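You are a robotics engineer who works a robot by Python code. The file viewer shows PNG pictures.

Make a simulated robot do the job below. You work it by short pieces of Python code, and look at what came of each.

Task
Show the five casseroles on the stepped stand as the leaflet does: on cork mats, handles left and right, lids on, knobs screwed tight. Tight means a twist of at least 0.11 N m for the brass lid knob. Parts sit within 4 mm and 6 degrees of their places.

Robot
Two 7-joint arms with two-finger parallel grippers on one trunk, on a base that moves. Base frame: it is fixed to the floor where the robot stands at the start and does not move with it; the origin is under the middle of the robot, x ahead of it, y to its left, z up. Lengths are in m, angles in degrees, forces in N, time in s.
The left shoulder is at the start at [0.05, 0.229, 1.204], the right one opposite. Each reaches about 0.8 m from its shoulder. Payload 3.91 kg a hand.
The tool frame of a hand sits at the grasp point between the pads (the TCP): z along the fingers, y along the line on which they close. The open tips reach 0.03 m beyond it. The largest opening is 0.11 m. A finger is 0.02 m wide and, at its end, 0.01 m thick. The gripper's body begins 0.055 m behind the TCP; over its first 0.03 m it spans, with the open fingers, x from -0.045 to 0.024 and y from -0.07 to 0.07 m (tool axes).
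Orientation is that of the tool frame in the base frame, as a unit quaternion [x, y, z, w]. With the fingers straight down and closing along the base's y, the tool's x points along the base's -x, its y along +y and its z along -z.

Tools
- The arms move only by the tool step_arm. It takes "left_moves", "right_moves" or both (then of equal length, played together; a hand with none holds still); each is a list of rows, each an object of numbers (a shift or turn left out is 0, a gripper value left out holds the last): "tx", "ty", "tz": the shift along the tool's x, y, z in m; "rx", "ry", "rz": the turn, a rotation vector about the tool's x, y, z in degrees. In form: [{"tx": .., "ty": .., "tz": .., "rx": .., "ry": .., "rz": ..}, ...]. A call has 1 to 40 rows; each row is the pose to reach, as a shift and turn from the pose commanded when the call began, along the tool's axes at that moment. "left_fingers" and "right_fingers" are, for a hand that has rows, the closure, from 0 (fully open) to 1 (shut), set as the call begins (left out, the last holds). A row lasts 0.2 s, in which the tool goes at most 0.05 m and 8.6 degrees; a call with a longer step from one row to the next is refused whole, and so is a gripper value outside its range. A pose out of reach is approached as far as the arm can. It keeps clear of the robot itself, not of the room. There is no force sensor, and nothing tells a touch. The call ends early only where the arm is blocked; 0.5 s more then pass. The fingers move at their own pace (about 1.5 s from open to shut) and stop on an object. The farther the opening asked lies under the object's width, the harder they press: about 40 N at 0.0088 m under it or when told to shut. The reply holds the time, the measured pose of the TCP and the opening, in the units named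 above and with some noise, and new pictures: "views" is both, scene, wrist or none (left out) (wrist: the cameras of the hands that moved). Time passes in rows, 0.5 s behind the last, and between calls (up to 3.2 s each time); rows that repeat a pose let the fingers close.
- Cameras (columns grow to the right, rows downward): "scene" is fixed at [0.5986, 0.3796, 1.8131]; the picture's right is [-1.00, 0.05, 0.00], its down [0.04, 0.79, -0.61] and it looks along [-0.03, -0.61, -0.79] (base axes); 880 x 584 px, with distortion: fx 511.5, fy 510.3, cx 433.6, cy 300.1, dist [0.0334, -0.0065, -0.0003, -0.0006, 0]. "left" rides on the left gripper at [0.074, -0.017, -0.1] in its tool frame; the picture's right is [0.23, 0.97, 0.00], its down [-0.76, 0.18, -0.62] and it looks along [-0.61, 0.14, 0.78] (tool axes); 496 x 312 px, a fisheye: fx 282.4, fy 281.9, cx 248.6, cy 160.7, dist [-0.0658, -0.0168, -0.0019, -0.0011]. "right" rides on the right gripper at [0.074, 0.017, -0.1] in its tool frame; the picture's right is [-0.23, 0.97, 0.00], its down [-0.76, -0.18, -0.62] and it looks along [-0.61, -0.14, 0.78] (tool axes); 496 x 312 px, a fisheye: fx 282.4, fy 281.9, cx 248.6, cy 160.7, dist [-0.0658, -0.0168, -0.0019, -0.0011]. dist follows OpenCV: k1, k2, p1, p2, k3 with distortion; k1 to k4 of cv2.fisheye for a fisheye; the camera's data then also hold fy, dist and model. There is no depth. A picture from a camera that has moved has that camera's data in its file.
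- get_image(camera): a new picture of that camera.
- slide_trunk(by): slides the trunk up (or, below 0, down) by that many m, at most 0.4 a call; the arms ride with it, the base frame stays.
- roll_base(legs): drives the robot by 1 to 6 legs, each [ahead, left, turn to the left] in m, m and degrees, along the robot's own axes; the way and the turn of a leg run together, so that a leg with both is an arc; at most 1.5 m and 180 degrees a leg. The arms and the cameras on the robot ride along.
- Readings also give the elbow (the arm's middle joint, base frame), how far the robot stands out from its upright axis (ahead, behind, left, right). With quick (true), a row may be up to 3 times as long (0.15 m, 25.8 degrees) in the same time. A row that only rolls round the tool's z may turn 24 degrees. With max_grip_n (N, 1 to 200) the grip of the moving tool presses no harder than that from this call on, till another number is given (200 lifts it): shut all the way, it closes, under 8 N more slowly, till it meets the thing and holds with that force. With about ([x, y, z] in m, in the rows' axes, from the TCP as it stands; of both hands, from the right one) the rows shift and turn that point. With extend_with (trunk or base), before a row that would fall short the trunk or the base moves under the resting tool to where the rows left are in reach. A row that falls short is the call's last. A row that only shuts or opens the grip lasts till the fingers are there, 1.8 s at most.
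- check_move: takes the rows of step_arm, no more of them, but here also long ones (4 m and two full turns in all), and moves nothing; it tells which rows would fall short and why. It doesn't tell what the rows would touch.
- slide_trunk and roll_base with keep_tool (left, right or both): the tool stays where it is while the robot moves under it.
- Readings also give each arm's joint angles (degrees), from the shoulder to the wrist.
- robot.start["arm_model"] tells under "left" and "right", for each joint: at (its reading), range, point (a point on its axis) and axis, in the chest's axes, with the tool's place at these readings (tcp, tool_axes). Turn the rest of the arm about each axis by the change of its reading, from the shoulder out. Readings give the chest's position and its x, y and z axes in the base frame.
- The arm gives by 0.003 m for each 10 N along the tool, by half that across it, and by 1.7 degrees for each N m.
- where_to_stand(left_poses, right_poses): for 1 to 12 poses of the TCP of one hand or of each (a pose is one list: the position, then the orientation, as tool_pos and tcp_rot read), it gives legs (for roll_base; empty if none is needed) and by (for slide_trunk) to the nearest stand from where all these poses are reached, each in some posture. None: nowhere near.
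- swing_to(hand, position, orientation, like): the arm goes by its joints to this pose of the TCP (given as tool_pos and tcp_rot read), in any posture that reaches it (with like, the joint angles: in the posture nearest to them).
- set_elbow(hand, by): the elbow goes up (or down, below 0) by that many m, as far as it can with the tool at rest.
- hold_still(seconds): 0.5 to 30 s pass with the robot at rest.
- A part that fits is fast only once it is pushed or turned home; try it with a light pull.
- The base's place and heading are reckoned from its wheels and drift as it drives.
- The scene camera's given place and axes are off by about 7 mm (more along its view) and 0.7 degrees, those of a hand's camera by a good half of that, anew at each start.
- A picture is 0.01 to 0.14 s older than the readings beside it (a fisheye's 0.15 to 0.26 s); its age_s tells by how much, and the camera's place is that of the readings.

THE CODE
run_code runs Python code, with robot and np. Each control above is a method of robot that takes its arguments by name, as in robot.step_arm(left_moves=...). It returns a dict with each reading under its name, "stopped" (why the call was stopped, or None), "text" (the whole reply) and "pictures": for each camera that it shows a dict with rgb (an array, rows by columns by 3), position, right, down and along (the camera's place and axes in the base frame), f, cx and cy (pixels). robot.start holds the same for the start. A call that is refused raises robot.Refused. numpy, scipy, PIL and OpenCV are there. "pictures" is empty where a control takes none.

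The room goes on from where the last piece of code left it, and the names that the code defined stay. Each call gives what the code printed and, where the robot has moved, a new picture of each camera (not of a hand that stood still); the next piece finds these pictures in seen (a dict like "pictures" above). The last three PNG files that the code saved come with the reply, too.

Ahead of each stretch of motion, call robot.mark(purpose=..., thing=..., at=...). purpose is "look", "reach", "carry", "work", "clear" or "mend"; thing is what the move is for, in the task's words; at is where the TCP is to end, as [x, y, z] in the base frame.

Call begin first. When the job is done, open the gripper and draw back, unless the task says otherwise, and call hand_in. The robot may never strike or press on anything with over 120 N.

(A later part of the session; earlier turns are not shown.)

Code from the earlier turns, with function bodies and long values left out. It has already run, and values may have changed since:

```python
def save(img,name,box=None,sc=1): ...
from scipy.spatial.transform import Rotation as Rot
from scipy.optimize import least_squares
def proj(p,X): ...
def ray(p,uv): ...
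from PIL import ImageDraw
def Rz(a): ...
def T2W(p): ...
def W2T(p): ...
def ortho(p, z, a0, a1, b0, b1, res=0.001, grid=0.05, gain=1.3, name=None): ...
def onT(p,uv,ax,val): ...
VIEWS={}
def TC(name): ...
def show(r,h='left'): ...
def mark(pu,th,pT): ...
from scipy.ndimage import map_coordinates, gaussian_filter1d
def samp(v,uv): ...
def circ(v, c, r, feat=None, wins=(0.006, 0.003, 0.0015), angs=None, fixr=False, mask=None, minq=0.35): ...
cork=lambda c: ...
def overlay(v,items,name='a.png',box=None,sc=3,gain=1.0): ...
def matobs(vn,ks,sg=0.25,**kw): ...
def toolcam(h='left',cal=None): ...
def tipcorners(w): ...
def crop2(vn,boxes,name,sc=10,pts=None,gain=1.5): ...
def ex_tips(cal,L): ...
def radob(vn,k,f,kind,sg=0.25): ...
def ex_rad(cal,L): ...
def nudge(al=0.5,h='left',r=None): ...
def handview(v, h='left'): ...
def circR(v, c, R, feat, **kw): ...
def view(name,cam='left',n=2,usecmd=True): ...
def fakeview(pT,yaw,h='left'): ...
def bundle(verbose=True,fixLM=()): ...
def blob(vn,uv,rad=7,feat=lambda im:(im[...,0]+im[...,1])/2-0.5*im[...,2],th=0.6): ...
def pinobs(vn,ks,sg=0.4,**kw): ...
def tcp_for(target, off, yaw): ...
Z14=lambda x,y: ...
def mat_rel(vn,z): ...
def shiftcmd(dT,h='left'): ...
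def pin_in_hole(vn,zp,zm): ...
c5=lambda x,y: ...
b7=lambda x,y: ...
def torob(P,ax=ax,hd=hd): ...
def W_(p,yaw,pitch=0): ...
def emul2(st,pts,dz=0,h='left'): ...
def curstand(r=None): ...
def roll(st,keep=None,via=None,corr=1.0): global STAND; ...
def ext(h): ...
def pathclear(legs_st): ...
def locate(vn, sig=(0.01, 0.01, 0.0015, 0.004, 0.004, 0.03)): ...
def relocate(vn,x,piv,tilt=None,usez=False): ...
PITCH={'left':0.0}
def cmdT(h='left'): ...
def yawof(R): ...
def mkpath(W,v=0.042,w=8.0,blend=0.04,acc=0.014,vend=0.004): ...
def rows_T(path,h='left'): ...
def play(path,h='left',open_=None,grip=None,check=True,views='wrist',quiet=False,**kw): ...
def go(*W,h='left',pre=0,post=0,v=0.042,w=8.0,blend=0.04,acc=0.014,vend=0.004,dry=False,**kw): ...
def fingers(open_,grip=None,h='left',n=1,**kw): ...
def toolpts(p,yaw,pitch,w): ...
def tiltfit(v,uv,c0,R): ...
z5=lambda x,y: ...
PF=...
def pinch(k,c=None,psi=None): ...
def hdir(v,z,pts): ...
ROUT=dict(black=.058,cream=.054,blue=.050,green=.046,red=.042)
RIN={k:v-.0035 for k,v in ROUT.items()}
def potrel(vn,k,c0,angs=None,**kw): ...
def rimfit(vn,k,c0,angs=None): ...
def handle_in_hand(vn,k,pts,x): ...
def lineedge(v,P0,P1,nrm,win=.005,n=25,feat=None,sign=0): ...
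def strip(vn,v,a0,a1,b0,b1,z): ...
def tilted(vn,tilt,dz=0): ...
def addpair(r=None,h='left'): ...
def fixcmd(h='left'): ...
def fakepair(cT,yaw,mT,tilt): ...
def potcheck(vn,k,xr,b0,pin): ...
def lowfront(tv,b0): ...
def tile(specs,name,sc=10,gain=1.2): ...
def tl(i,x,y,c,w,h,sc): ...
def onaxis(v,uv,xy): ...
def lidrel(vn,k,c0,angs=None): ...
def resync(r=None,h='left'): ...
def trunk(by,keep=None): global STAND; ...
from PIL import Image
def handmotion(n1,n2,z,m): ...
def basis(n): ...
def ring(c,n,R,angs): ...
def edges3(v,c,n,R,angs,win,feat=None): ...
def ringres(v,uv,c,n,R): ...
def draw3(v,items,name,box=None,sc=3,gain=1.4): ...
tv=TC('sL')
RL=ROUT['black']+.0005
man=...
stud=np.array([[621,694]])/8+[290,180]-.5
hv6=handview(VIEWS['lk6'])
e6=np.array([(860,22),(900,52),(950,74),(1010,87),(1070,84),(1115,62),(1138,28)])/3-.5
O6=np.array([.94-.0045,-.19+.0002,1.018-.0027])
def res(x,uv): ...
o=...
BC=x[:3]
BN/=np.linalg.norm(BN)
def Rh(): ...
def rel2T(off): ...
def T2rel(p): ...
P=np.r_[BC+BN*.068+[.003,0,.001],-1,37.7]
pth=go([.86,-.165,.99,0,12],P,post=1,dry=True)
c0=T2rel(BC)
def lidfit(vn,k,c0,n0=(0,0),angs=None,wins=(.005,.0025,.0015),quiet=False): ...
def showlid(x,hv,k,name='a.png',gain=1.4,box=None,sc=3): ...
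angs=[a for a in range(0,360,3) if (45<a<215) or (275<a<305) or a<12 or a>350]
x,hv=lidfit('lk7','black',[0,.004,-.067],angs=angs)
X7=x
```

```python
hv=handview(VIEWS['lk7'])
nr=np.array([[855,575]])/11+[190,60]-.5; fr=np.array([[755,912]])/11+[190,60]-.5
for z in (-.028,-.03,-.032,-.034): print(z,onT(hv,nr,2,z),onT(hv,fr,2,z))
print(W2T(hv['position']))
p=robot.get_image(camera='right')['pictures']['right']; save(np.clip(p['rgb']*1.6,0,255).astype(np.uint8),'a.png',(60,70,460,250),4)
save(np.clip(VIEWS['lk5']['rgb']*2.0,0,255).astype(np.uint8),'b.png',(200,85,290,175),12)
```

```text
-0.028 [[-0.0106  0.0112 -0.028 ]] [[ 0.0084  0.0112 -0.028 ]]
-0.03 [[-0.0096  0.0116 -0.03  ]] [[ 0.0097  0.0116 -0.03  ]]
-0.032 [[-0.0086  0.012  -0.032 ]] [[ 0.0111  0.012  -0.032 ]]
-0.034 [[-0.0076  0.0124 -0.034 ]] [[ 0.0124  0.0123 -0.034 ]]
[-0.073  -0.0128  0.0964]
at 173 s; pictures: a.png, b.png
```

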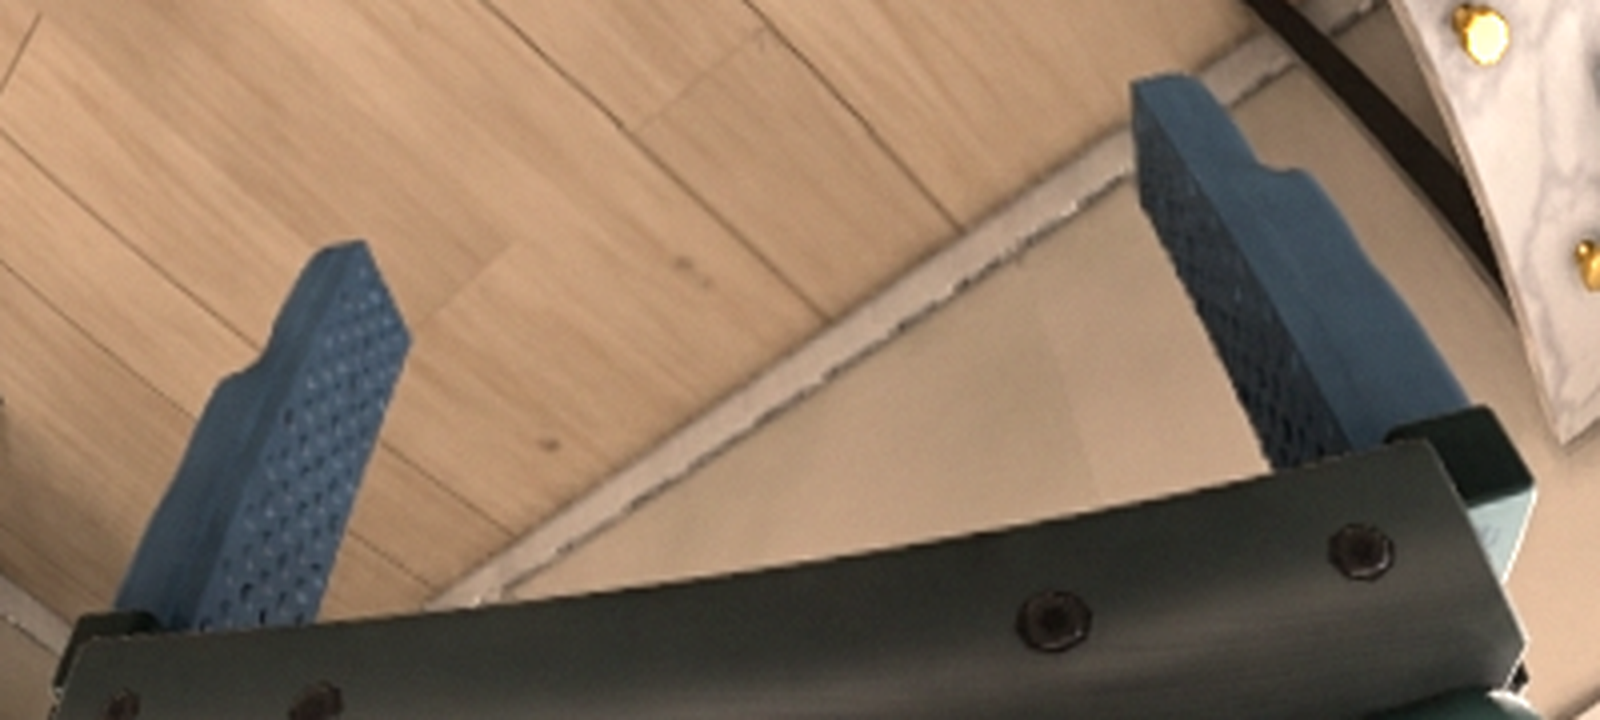

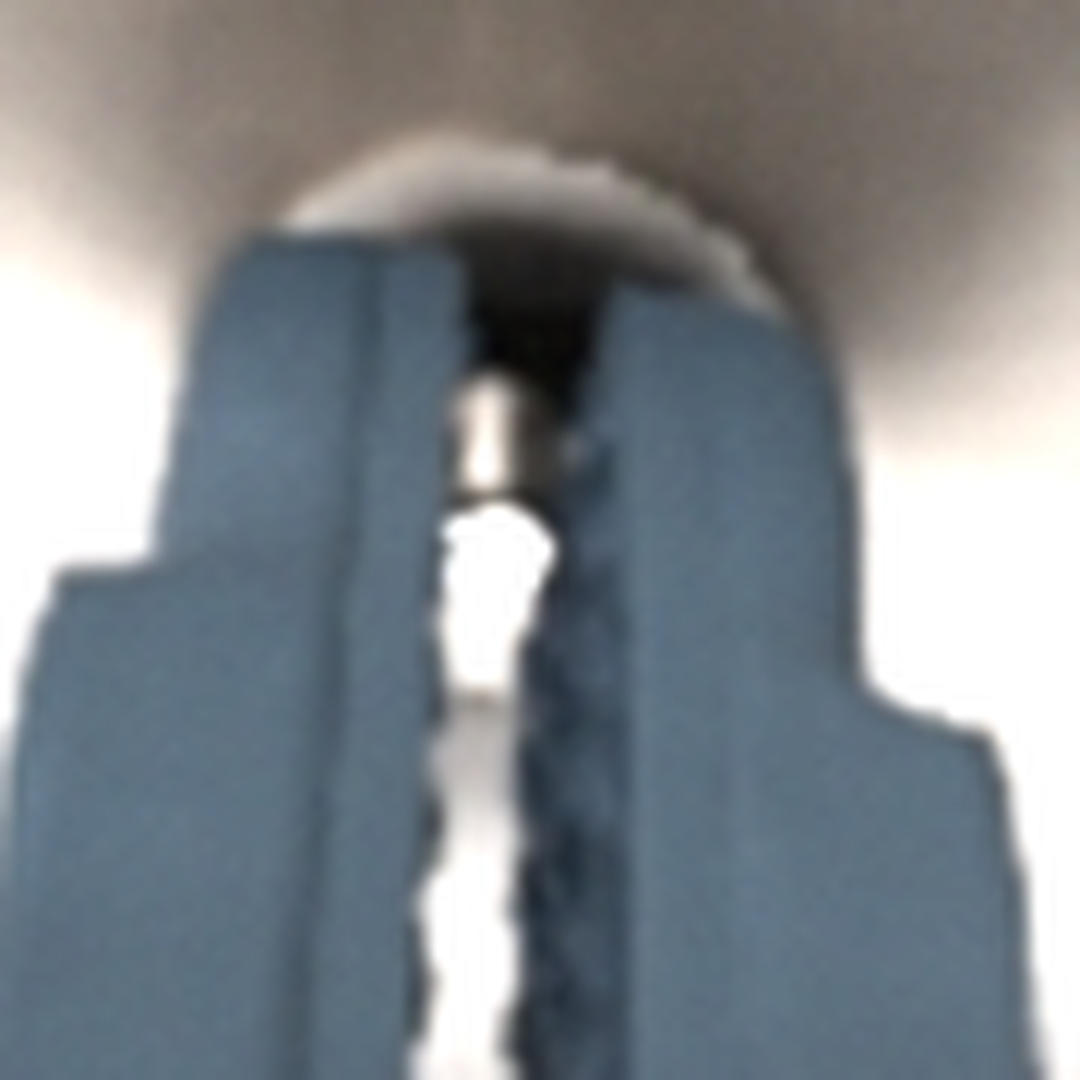

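```python
c=rel2T([X7[0],X7[1],X7[2]+.0418]); P=np.r_[c,-1,37.7]
c1=rel2T([X7[0],X7[1],X7[2]+.055])
mark('mend','black lid',P)
go(np.r_[c1,-1,37.7],P,post=1,v=.012,acc=.006,vend=.003,blend=.005)
view('lk8'); x,hv=lidfit('lk8','black',[0,0,-.042],angs=[a for a in range(0,360,3) if 48<a<215 or 290<a<318]); showlid(x,hv,'black')
```

```text
t 173.6 stop None | meas [ 0.8089 -0.1371  0.899 ] yaw -0.89 tilt [34.94 -0.6 ] | cmd [ 0.8097 -0.1359  0.8989 -1.    ] | d(mm) [-0.8 -1.2  0.1] | w 0.0221 
   q [22.2, 99.8, -69.4, 117.3, 15.4, -35.2, 101.0] elbow [0.5565 0.0225 1.2672] chest z 1.2336
lk8 black centre [ 0.0003  0.0004 -0.0415] normal deg [-0.41 -0.71] n 57 med 0.00007
at 174 s; pictures: scene, left, a.png
```

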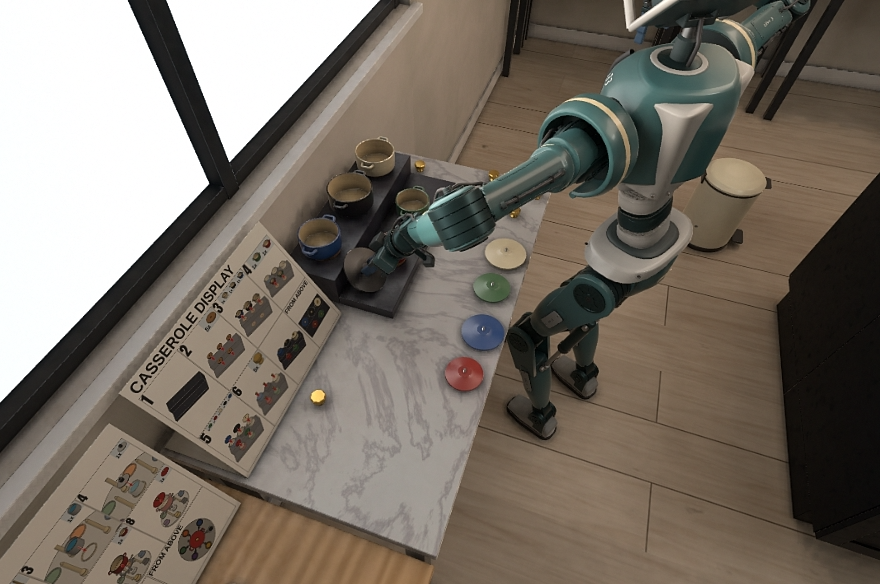

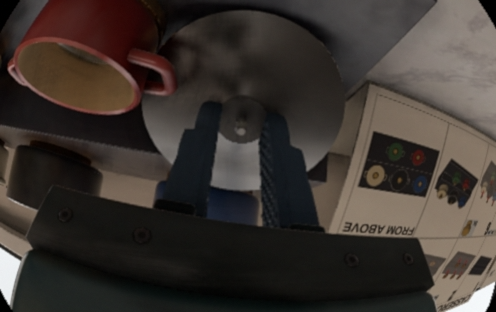

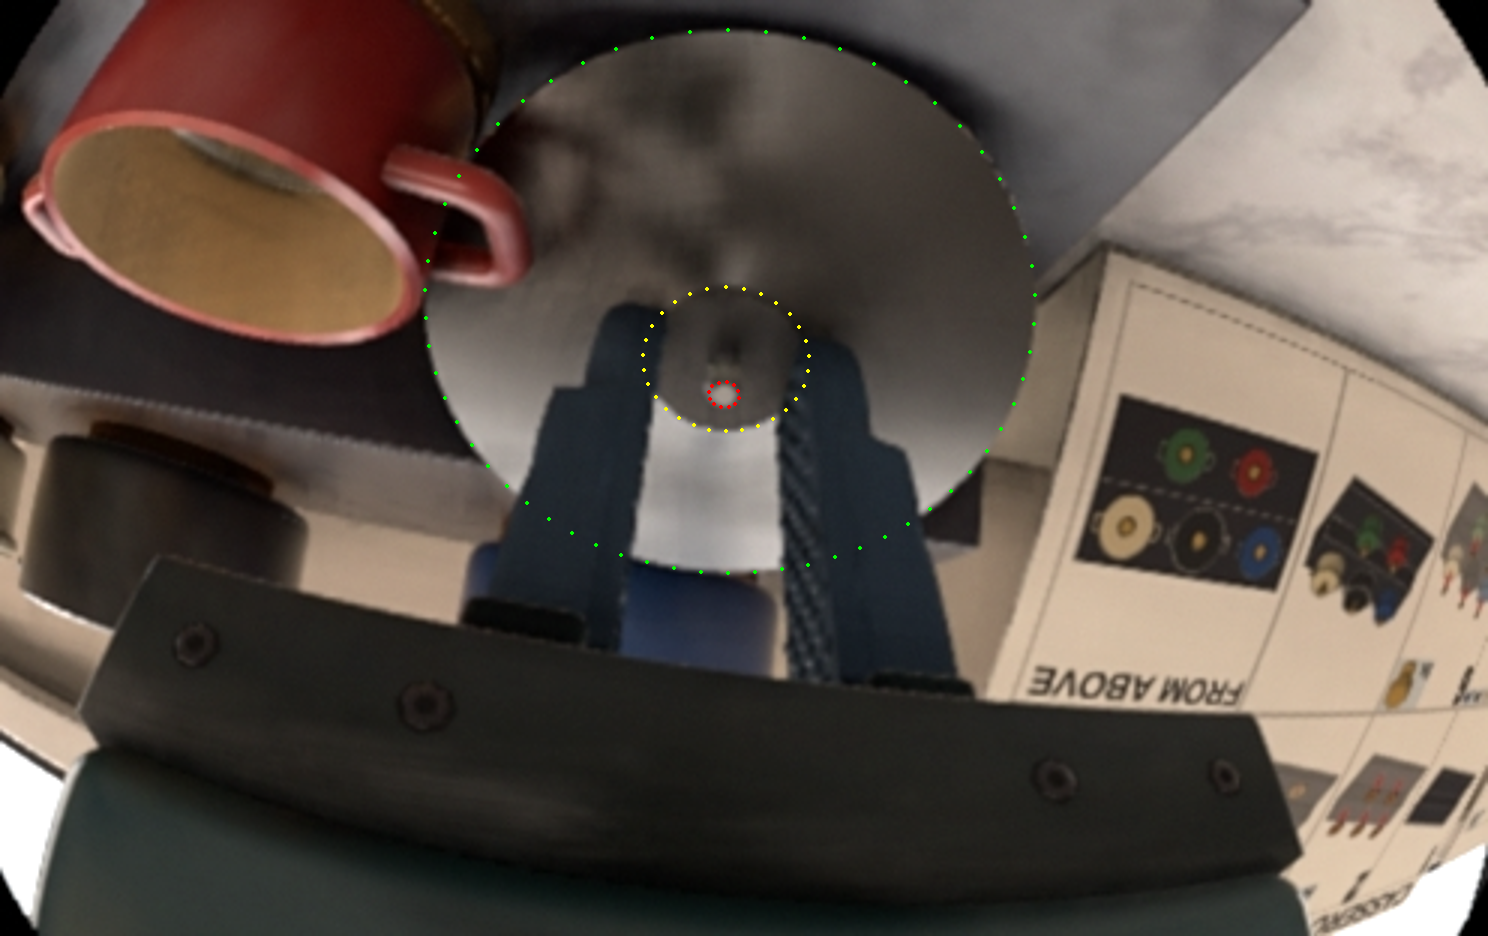

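```python
A1=[a for a in range(0,360,3) if 42<a<215 or 290<a<322]
r=fingers(0.0,200)
view('lk9'); x,hv=lidfit('lk9','black',[0,0,-.042],angs=A1)
c=cmdT(); P=np.r_[c[0]-.003,c[1]+.031,c[2]+.007,-1,37.7]
mark('mend','black lid',P)
go([c[0]-.003,c[1]+.004,c[2]+.006,-1,37.7],P,post=1,v=.014,acc=.005,vend=.003,blend=.005)
view('lk10'); x,hv=lidfit('lk10','black',x[:3],x[3:],angs=A1); showlid(x,hv,'black')
```

```text
t 174.4 stop None | meas [ 0.808  -0.1352  0.8998] yaw -0.90 tilt [35.06 -0.58] | cmd [ 0.8097 -0.1359  0.8989 -1.    ] | d(mm) [-1.8  0.8  0.9] | w 0.0055 
   q [22.1, 99.8, -69.2, 117.3, 15.6, -35.3, 100.7] elbow [0.5565 0.0225 1.2672] chest z 1.2336
lk9 black centre [-0.0006  0.0003 -0.0414] normal deg [ 0.03 -0.05] n 65 med 0.00009
t 175.9 stop None | meas [ 0.8063 -0.1047  0.9063] yaw -1.02 tilt [34.97 -0.64] | cmd [ 0.8067 -0.1049  0.9059 -1.    ] | d(mm) [-0.4  0.2  0.4] | w 0.0055 
   q [22.4, 104.1, -72.5, 116.0, 12.4, -29.2, 104.2] elbow [0.5483 0.0254 1.2893] chest z 1.2336
lk10 black centre [-0.0005  0.0001 -0.0416] normal deg [ 0.15 -0.12] n 63 med 0.00008
at 176 s; pictures: scene, left, a.png
```

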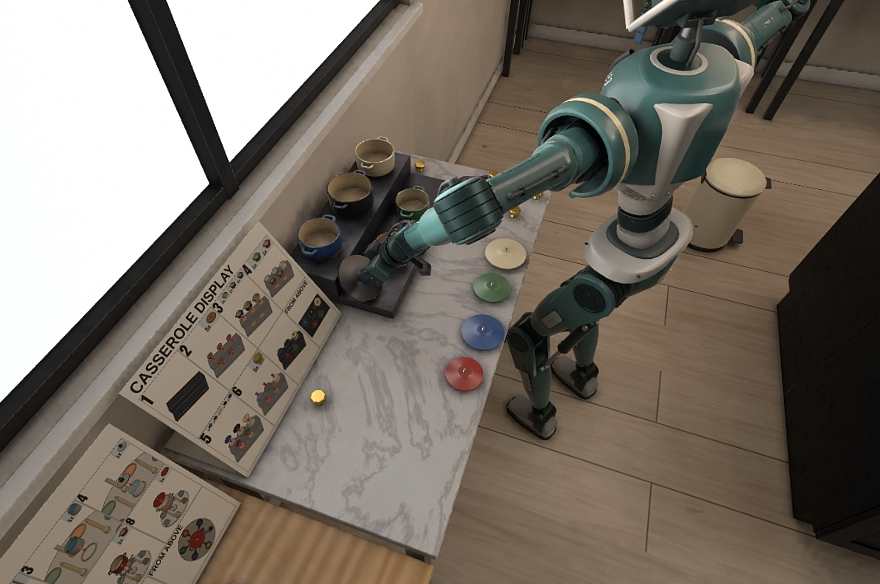

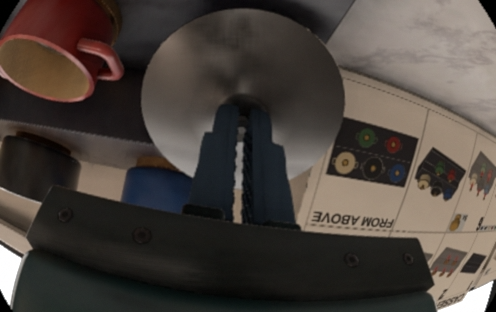

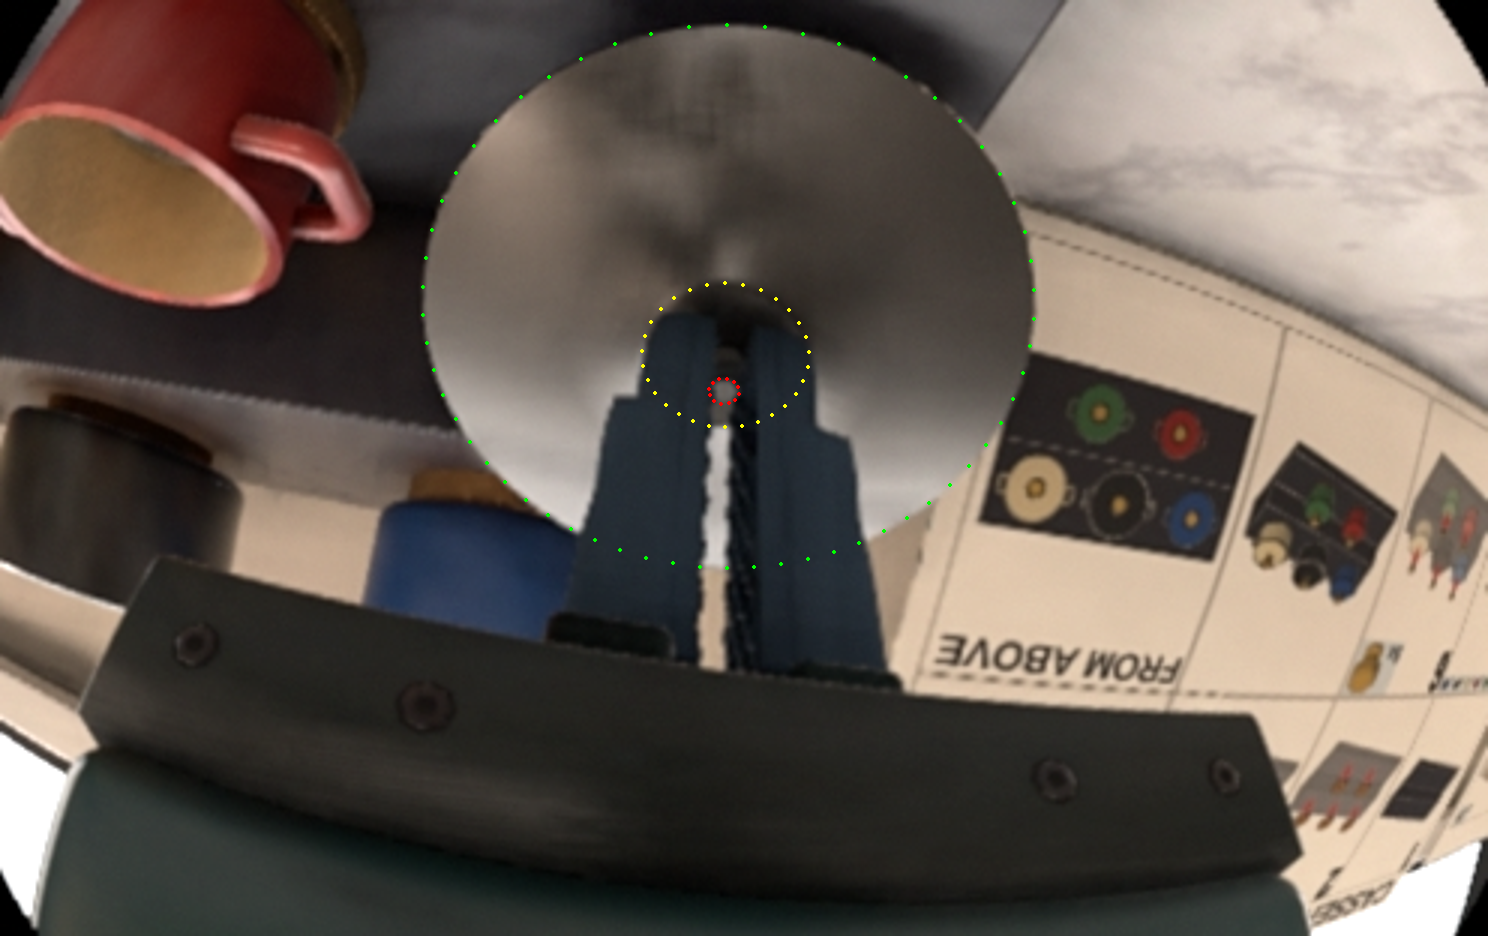

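```python
view('lk10b'); x,hv=lidfit('lk10b','black',x[:3],x[3:],angs=A1)
mark('carry','black lid',[.95,-.316,.992])
go([.81,-.108,.985,0,0],post=0,v=.016,w=5,acc=.004,vend=.003)
view('lk11'); x,hv=lidfit('lk11','black',x[:3],x[3:]); showlid(x,hv,'black')
```

```text
lk10b black centre [-0.0005  0.0001 -0.0416] normal deg [ 0.16 -0.2 ] n 63 med 0.00010
t 178.6 stop None | meas [ 0.8104 -0.1077  0.9846] yaw -0.27 tilt [ 0.02 -0.11] | cmd [ 0.81  -0.108  0.985  0.   ] | d(mm) [ 0.4  0.3 -0.4] | w 0.0055 
   q [-3.4, 111.1, -28.4, 100.1, 108.7, -56.5, 28.1] elbow [ 0.577  -0.0042  1.3342] chest z 1.2336
lk11 black centre [-0.0004 -0.     -0.0413] normal deg [ 0.64 -0.47] n 77 med 0.00008
at 179 s; pictures: scene, left, a.png
```

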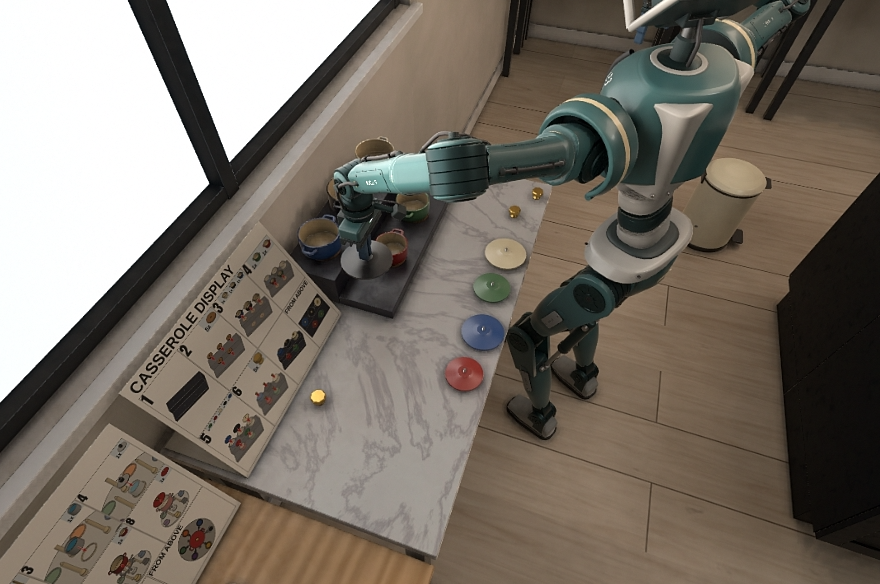

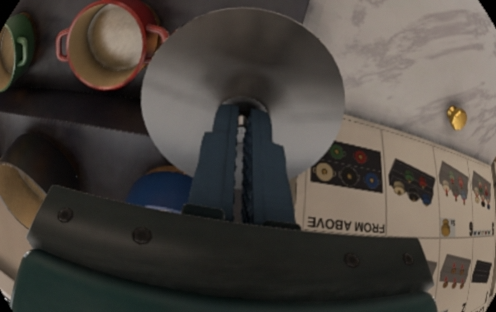

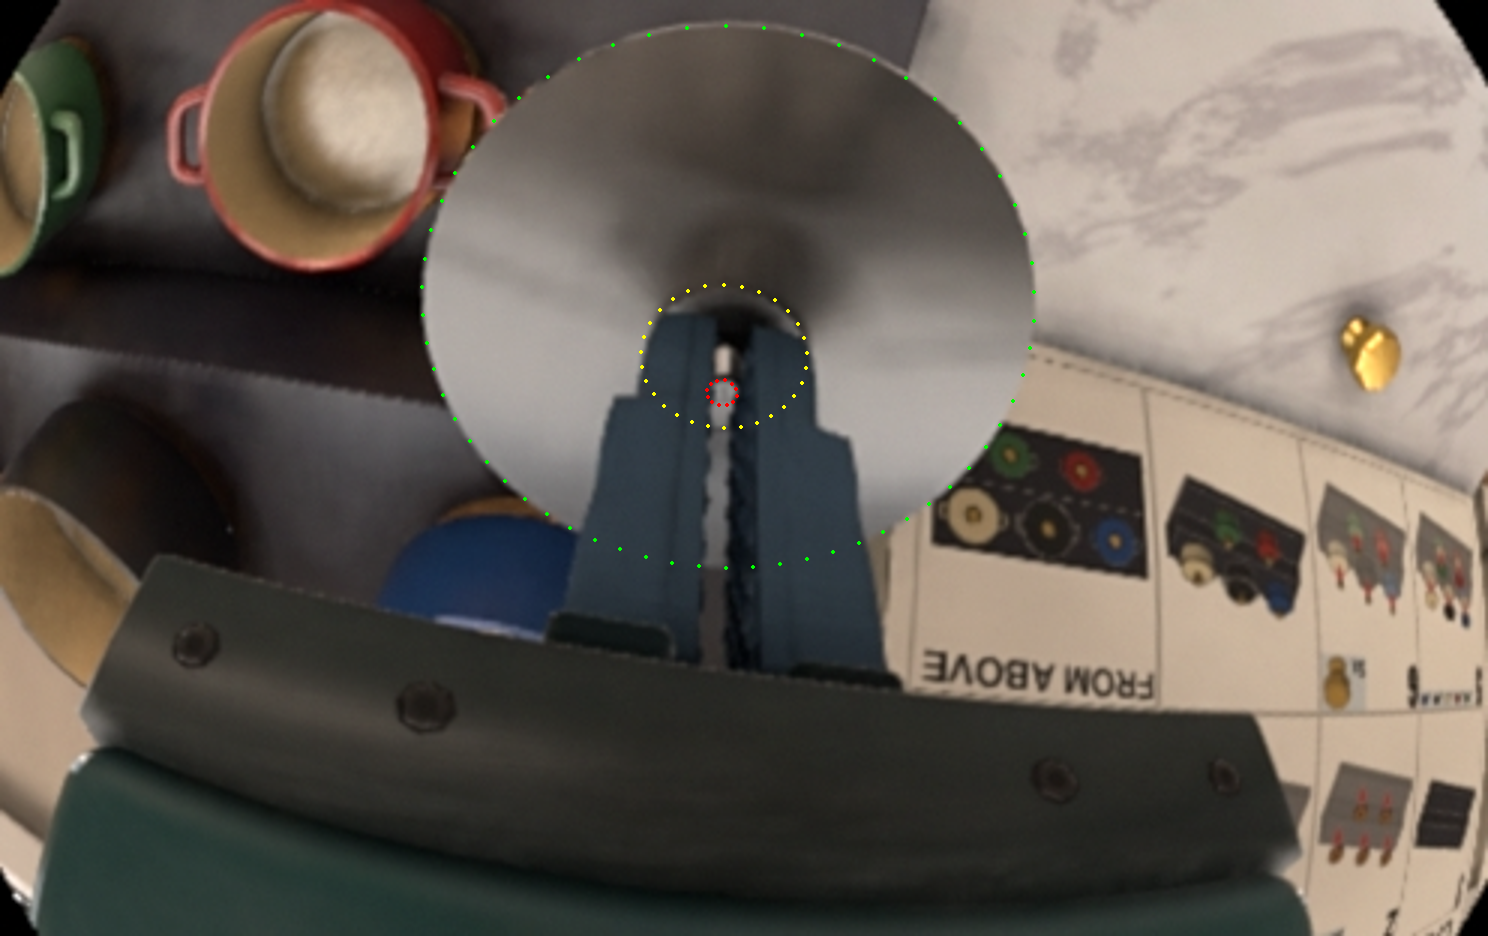

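```python
addpair(); fixcmd()
mark('carry','black lid',[.949,-.316,.992])
go([.825,-.15,1.02,0],[.90,-.265,1.022,0],[.949,-.316,1.018,0],[.949,-.316,1.008,0],post=1,v=.024,acc=.005,vend=.003)
addpair()
view('lk12',n=4); x,hv=lidfit('lk12','black',x[:3],x[3:]); showlid(x,hv,'black',gain=2)
```

```text
fix z mm 0.3 tilt deg [-0.05  0.02] z res [ 0.2 -0.8  1.3 -0.8]
t 182.4 stop None | meas [ 0.947  -0.3156  1.0063] yaw -0.15 tilt [-0.11 -0.02] | cmd [ 0.949 -0.316  1.008  0.   ] | d(mm) [-2.   0.4 -1.7] | w 0.0055 
   q [-64.4, 138.7, 29.2, 64.9, 129.6, -63.3, 31.8] elbow [ 0.7077 -0.1844  1.3207] chest z 1.2323
lk12 black centre [-0.0005  0.0003 -0.0413] normal deg [1.13 0.05] n 83 med 0.00010
at 182 s; pictures: scene, left, a.png
```

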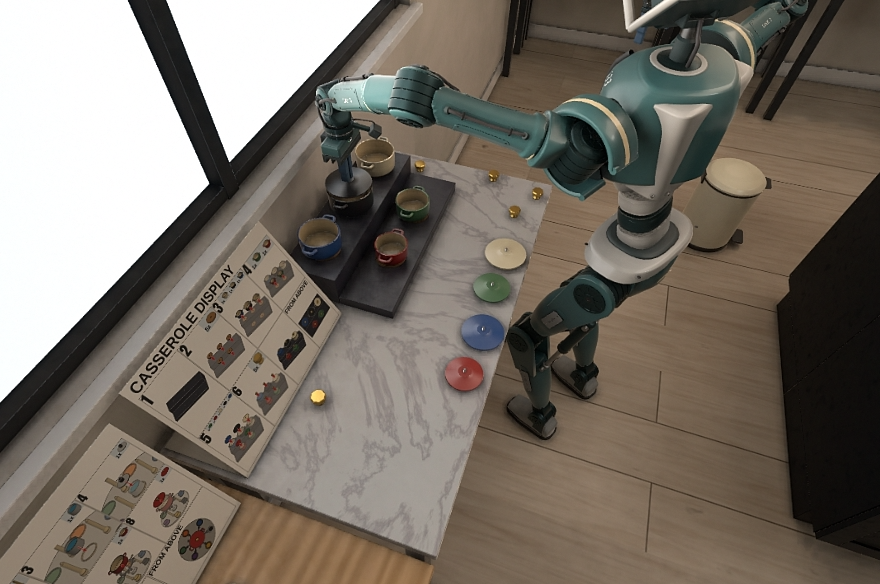

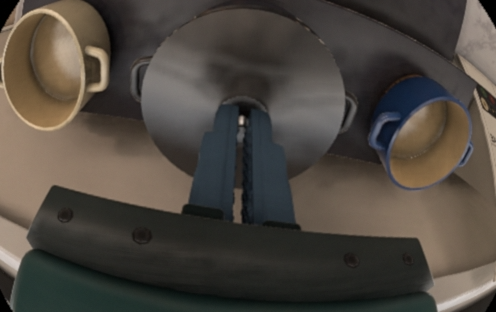

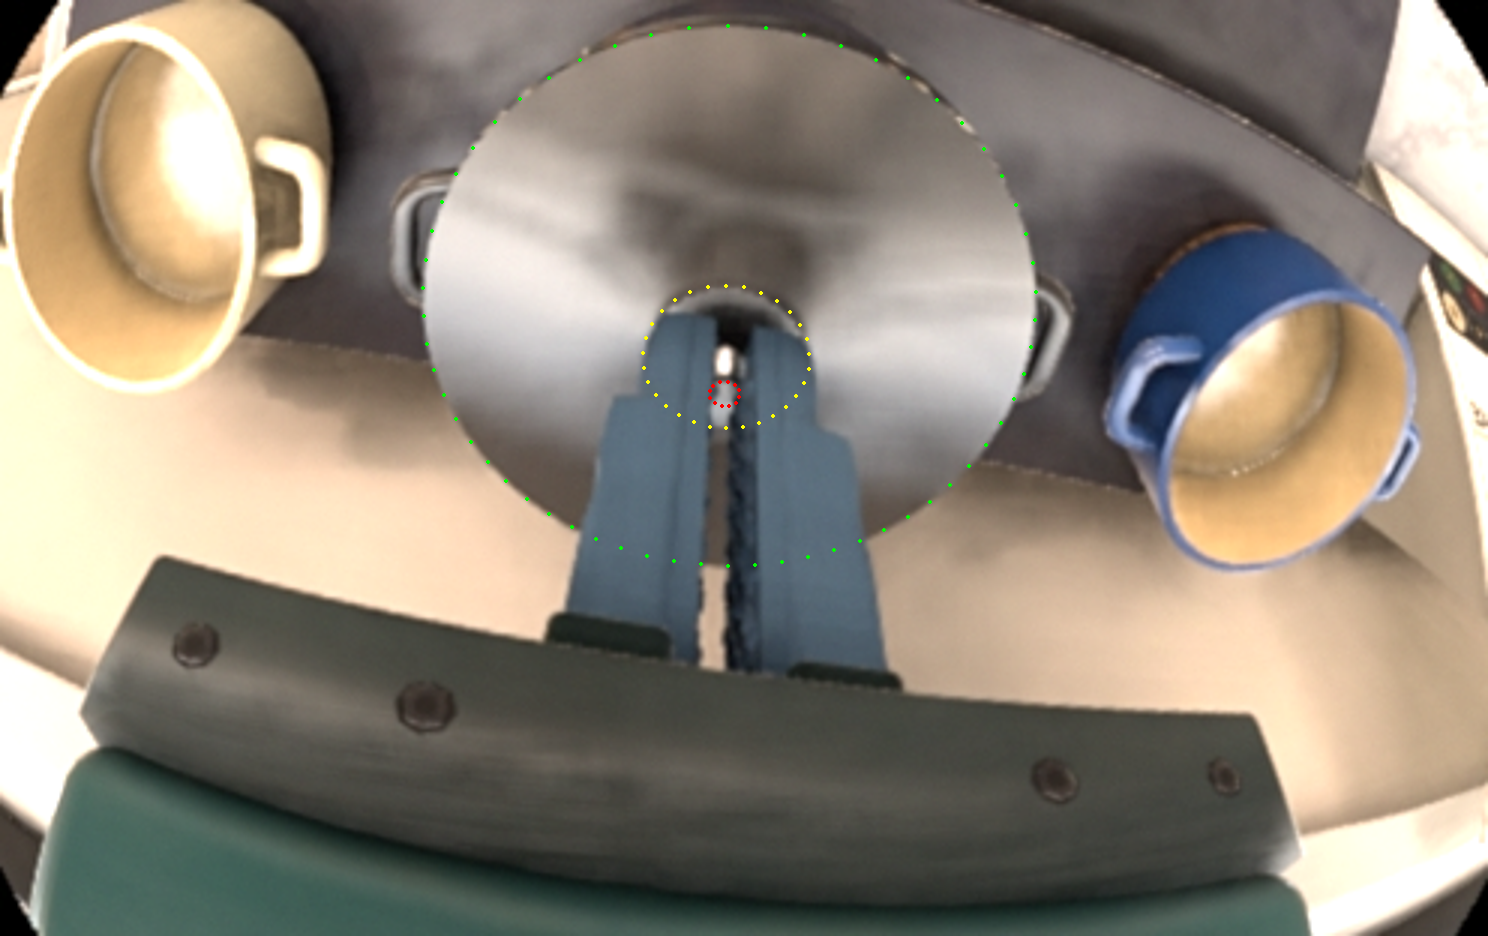

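```python
hv=handview(VIEWS['lk12']); XL=x.copy()
fb=circR(hv,[.005,.166,-.066],RIN['blue'],PF['blue'],wins=(.005,.002,.0015)); fc=circR(hv,[0,-.165,-.063],RIN['cream'],PF['cream'],wins=(.005,.002,.0015))
print('blue',fb['c'],fb['n'],fb['rms'],'-> black',fb['c']-[.0041,.1661,-.0067]); print('cream',fc['c'],fc['n'],fc['rms'],'-> black',fc['c']-[.0003,-.1647,-.003])
zb=(fb['c'][2]+.0067+fc['c'][2]+.003)/2
def orthoH(hv,c,z,ha,hb,res=.0001,gain=2.,grid=.005):
    return ortho(hv,z,c[0]-ha,c[0]+ha,c[1]-hb,c[1]+hb,res=res,grid=grid,gain=gain)
h6=handview(VIEWS['lk6']); c6=np.array([.0108,-.1259,-.0688])
ims=[]
for v,c in ((h6,c6),(hv,np.array([0,0,zb]))):
    row=[np.array(orthoH(v,c+[0,s*.068,0],c[2]-.006,.025,.0175))[:500,:350] for s in (1,-1)]; ims.append(np.hstack(row))
Image.fromarray(np.hstack(ims)).save('a.png'); print(zb)
save(np.clip(VIEWS['lk12']['rgb']*2.,0,255).astype(np.uint8),'b.png',(160,0,340,50),8)
```

```text
blue [ 0.0017  0.1673 -0.0654] 90 0.00012159261416829284 -> black [-0.0024  0.0012 -0.0587]
cream [ 0.0002 -0.1646 -0.0637] 80 9.421909256820613e-05 -> black [-0.0001  0.0001 -0.0607]
-0.05969624387021986
at 182 s; pictures: a.png, b.png
```

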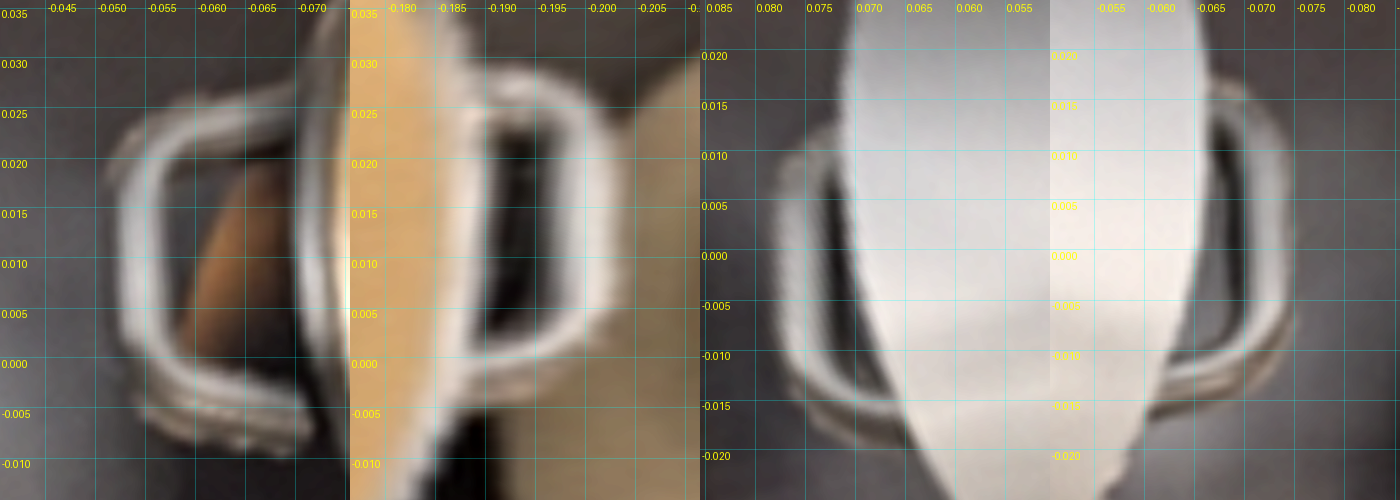

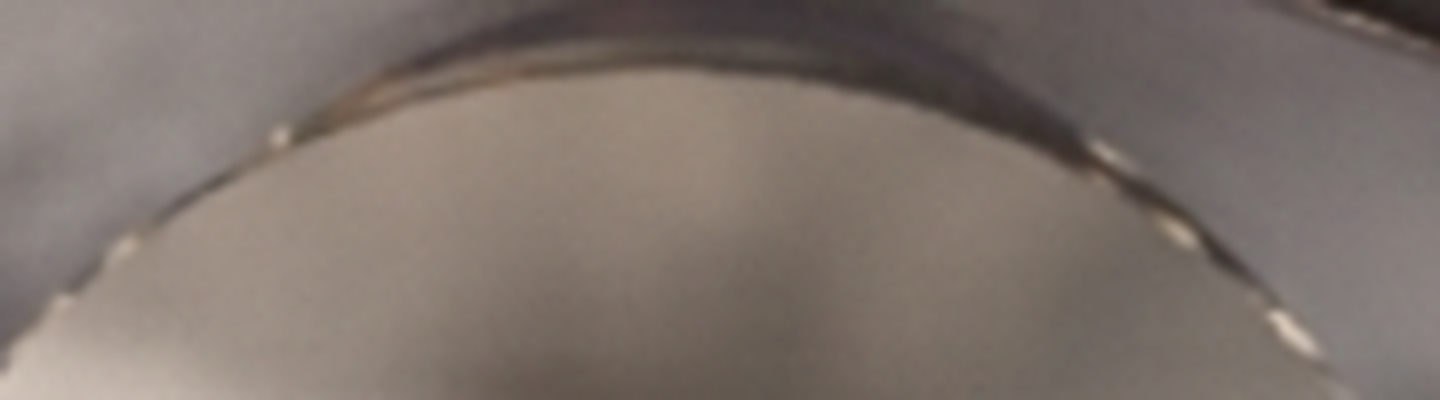

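```python
c=cmdT(); P=np.r_[c[0]-.0008-.0006,c[1]+.0007,c[2]-.0148,0,.8]
mark('carry','black lid',P)
go(np.r_[P[:2],c[2]-.005,0,.8],P,post=1,v=.005,acc=.004,vend=.002,blend=.002)
view('lk13',n=4); x,hv=lidfit('lk13','black',x[:3],x[3:]); showlid(x,hv,'black',gain=2)
fb=circR(hv,[.003,.167,-.051],RIN['blue'],PF['blue'],wins=(.005,.002,.0015)); fc=circR(hv,[0,-.165,-.049],RIN['cream'],PF['cream'],wins=(.005,.002,.0015))
print('blue',fb['c'],fb['n'],fb['rms'],'-> black',fb['c']-[.0033,.1663,-.0057]); print('cream',fc['c'],fc['n'],fc['rms'],'-> black',fc['c']-[.0018,-.1656,-.004])
zb=(fb['c'][2]+.0067+fc['c'][2]+.003)/2
Image.fromarray(np.hstack([np.array(orthoH(hv,[0,s*.068,0],zb-.006,.025,.0175))[:500,:350] for s in (1,-1)])).save('b.png')
```

```text
t 183.5 stop None | meas [ 0.9459 -0.3142  0.9948] yaw -0.15 tilt [ 0.72 -0.09] | cmd [ 0.9476 -0.3153  0.9932  0.    ] | d(mm) [-1.7  1.1  1.6] | w 0.0055 
   q [-65.4, 138.5, 29.0, 65.6, 128.8, -61.0, 32.4] elbow [ 0.7075 -0.1853  1.3156] chest z 1.2328
lk13 black centre [-0.0006  0.0002 -0.0415] normal deg [ 1.59 -0.12] n 83 med 0.00007
blue [ 0.0029  0.1671 -0.0534] 69 0.0003284074045638366 -> black [-0.0004  0.0008 -0.0477]
cream [ 0.0014 -0.166  -0.0532] 57 0.00017575317856746014 -> black [-0.0004 -0.0004 -0.0492]
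at 184 s; pictures: scene, left, a.png, b.png
```

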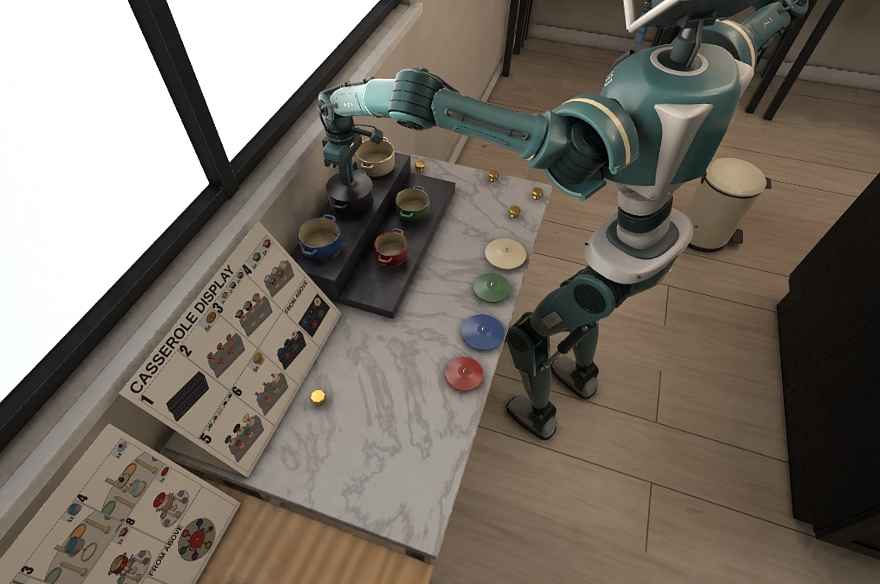

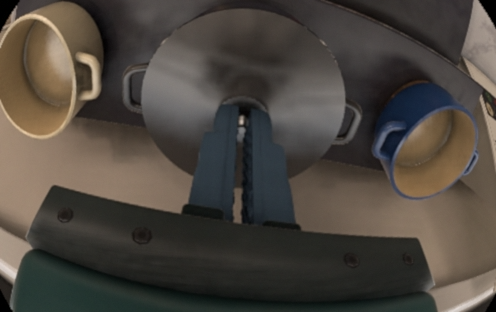

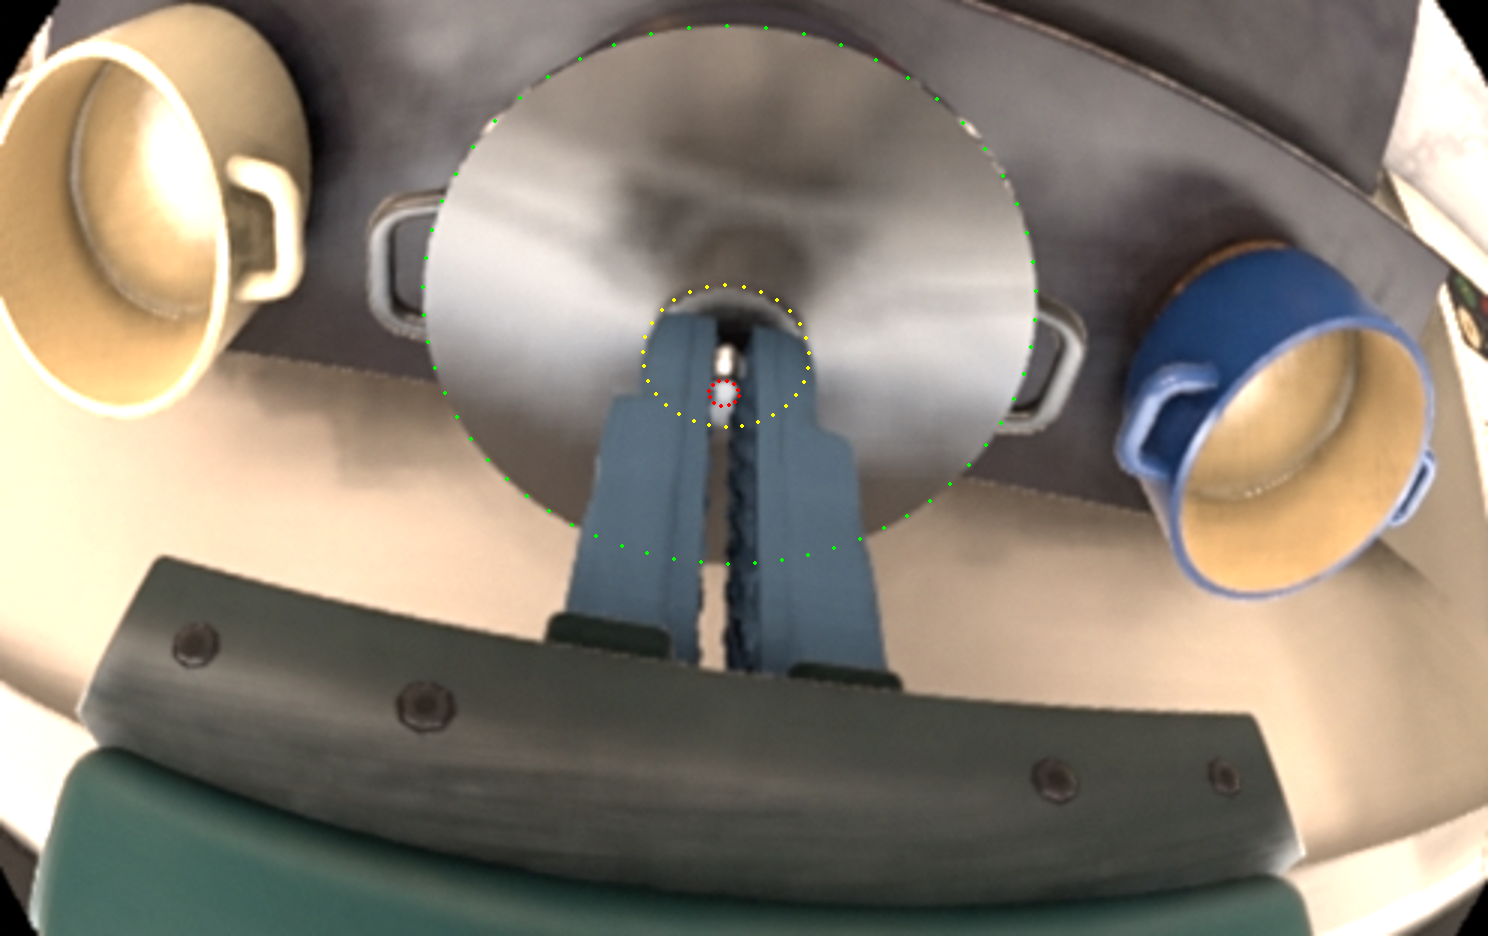

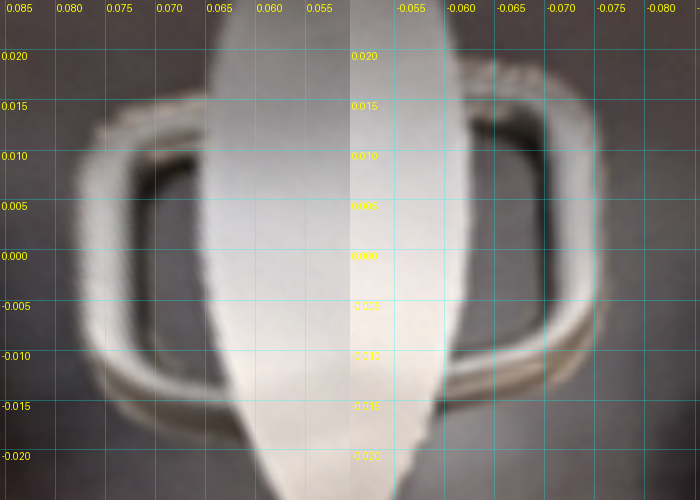

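```python
def nb(vn,guess,names=('blue','cream')):
    hv=handview(VIEWS[vn]); out={}
    for k,g in zip(names,guess):
        x=np.r_[g,np.tan(np.radians(PITCH['left'])),0]
        for win in (.005,.002,.0015):
            uv=edges3(hv,x[:3],np.r_[x[3:],1],RIN[k],range(0,360,3),win,PF[k]); x=least_squares(lambda x:np.r_[ringres(hv,uv,x[:3],np.r_[x[3:],1],RIN[k]),(x[3:]-[np.tan(np.radians(PITCH['left'])),0])*.3],x,loss='cauchy',f_scale=.0002,x_scale=[.001]*3+[.02]*2).x
        out[k]=x; print(vn,k,np.round(x[:3],4),np.round(np.degrees(x[3:]),2))
    return out
nb('lk13',([.003,.167,-.053],[.001,-.166,-.053]))
c=cmdT(); go([c[0]+.0005,c[1]+.0003,c[2]-.003,0,.8],post=1)
view('lk14',n=4); x,hv=lidfit('lk14','black',x[:3],x[3:]); showlid(x,hv,'black',gain=2)
nb('lk14',([.003,.167,-.052],[.001,-.166,-.052]))
s=view('sM',cam='scene',n=6); save(np.clip(s['rgb']*2.2,0,255).astype(np.uint8),'b.png',(310,160,390,230),14)
```

```text
lk13 blue [ 0.0029  0.1666 -0.0531] [ 1.14 -0.36]
lk13 cream [ 0.001  -0.1654 -0.0522] [ 0.78 -0.2 ]
t 184.0 stop None | meas [ 0.9459 -0.3144  0.9948] yaw -0.15 tilt [ 0.83 -0.06] | cmd [ 0.9481 -0.315   0.9902  0.    ] | d(mm) [-2.2  0.6  4.6] | w 0.0055 
   q [-65.6, 138.6, 29.1, 65.4, 128.8, -61.0, 32.4] elbow [ 0.7075 -0.1853  1.3156] chest z 1.2328
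lk14 black centre [-0.0007  0.0002 -0.0414] normal deg [ 1.66 -0.07] n 85 med 0.00007
lk14 blue [ 0.0027  0.1667 -0.0531] [ 1.3  -0.26]
lk14 cream [ 0.001  -0.1651 -0.052 ] [ 0.79 -0.  ]
at 184 s; pictures: scene, a.png, b.png
```

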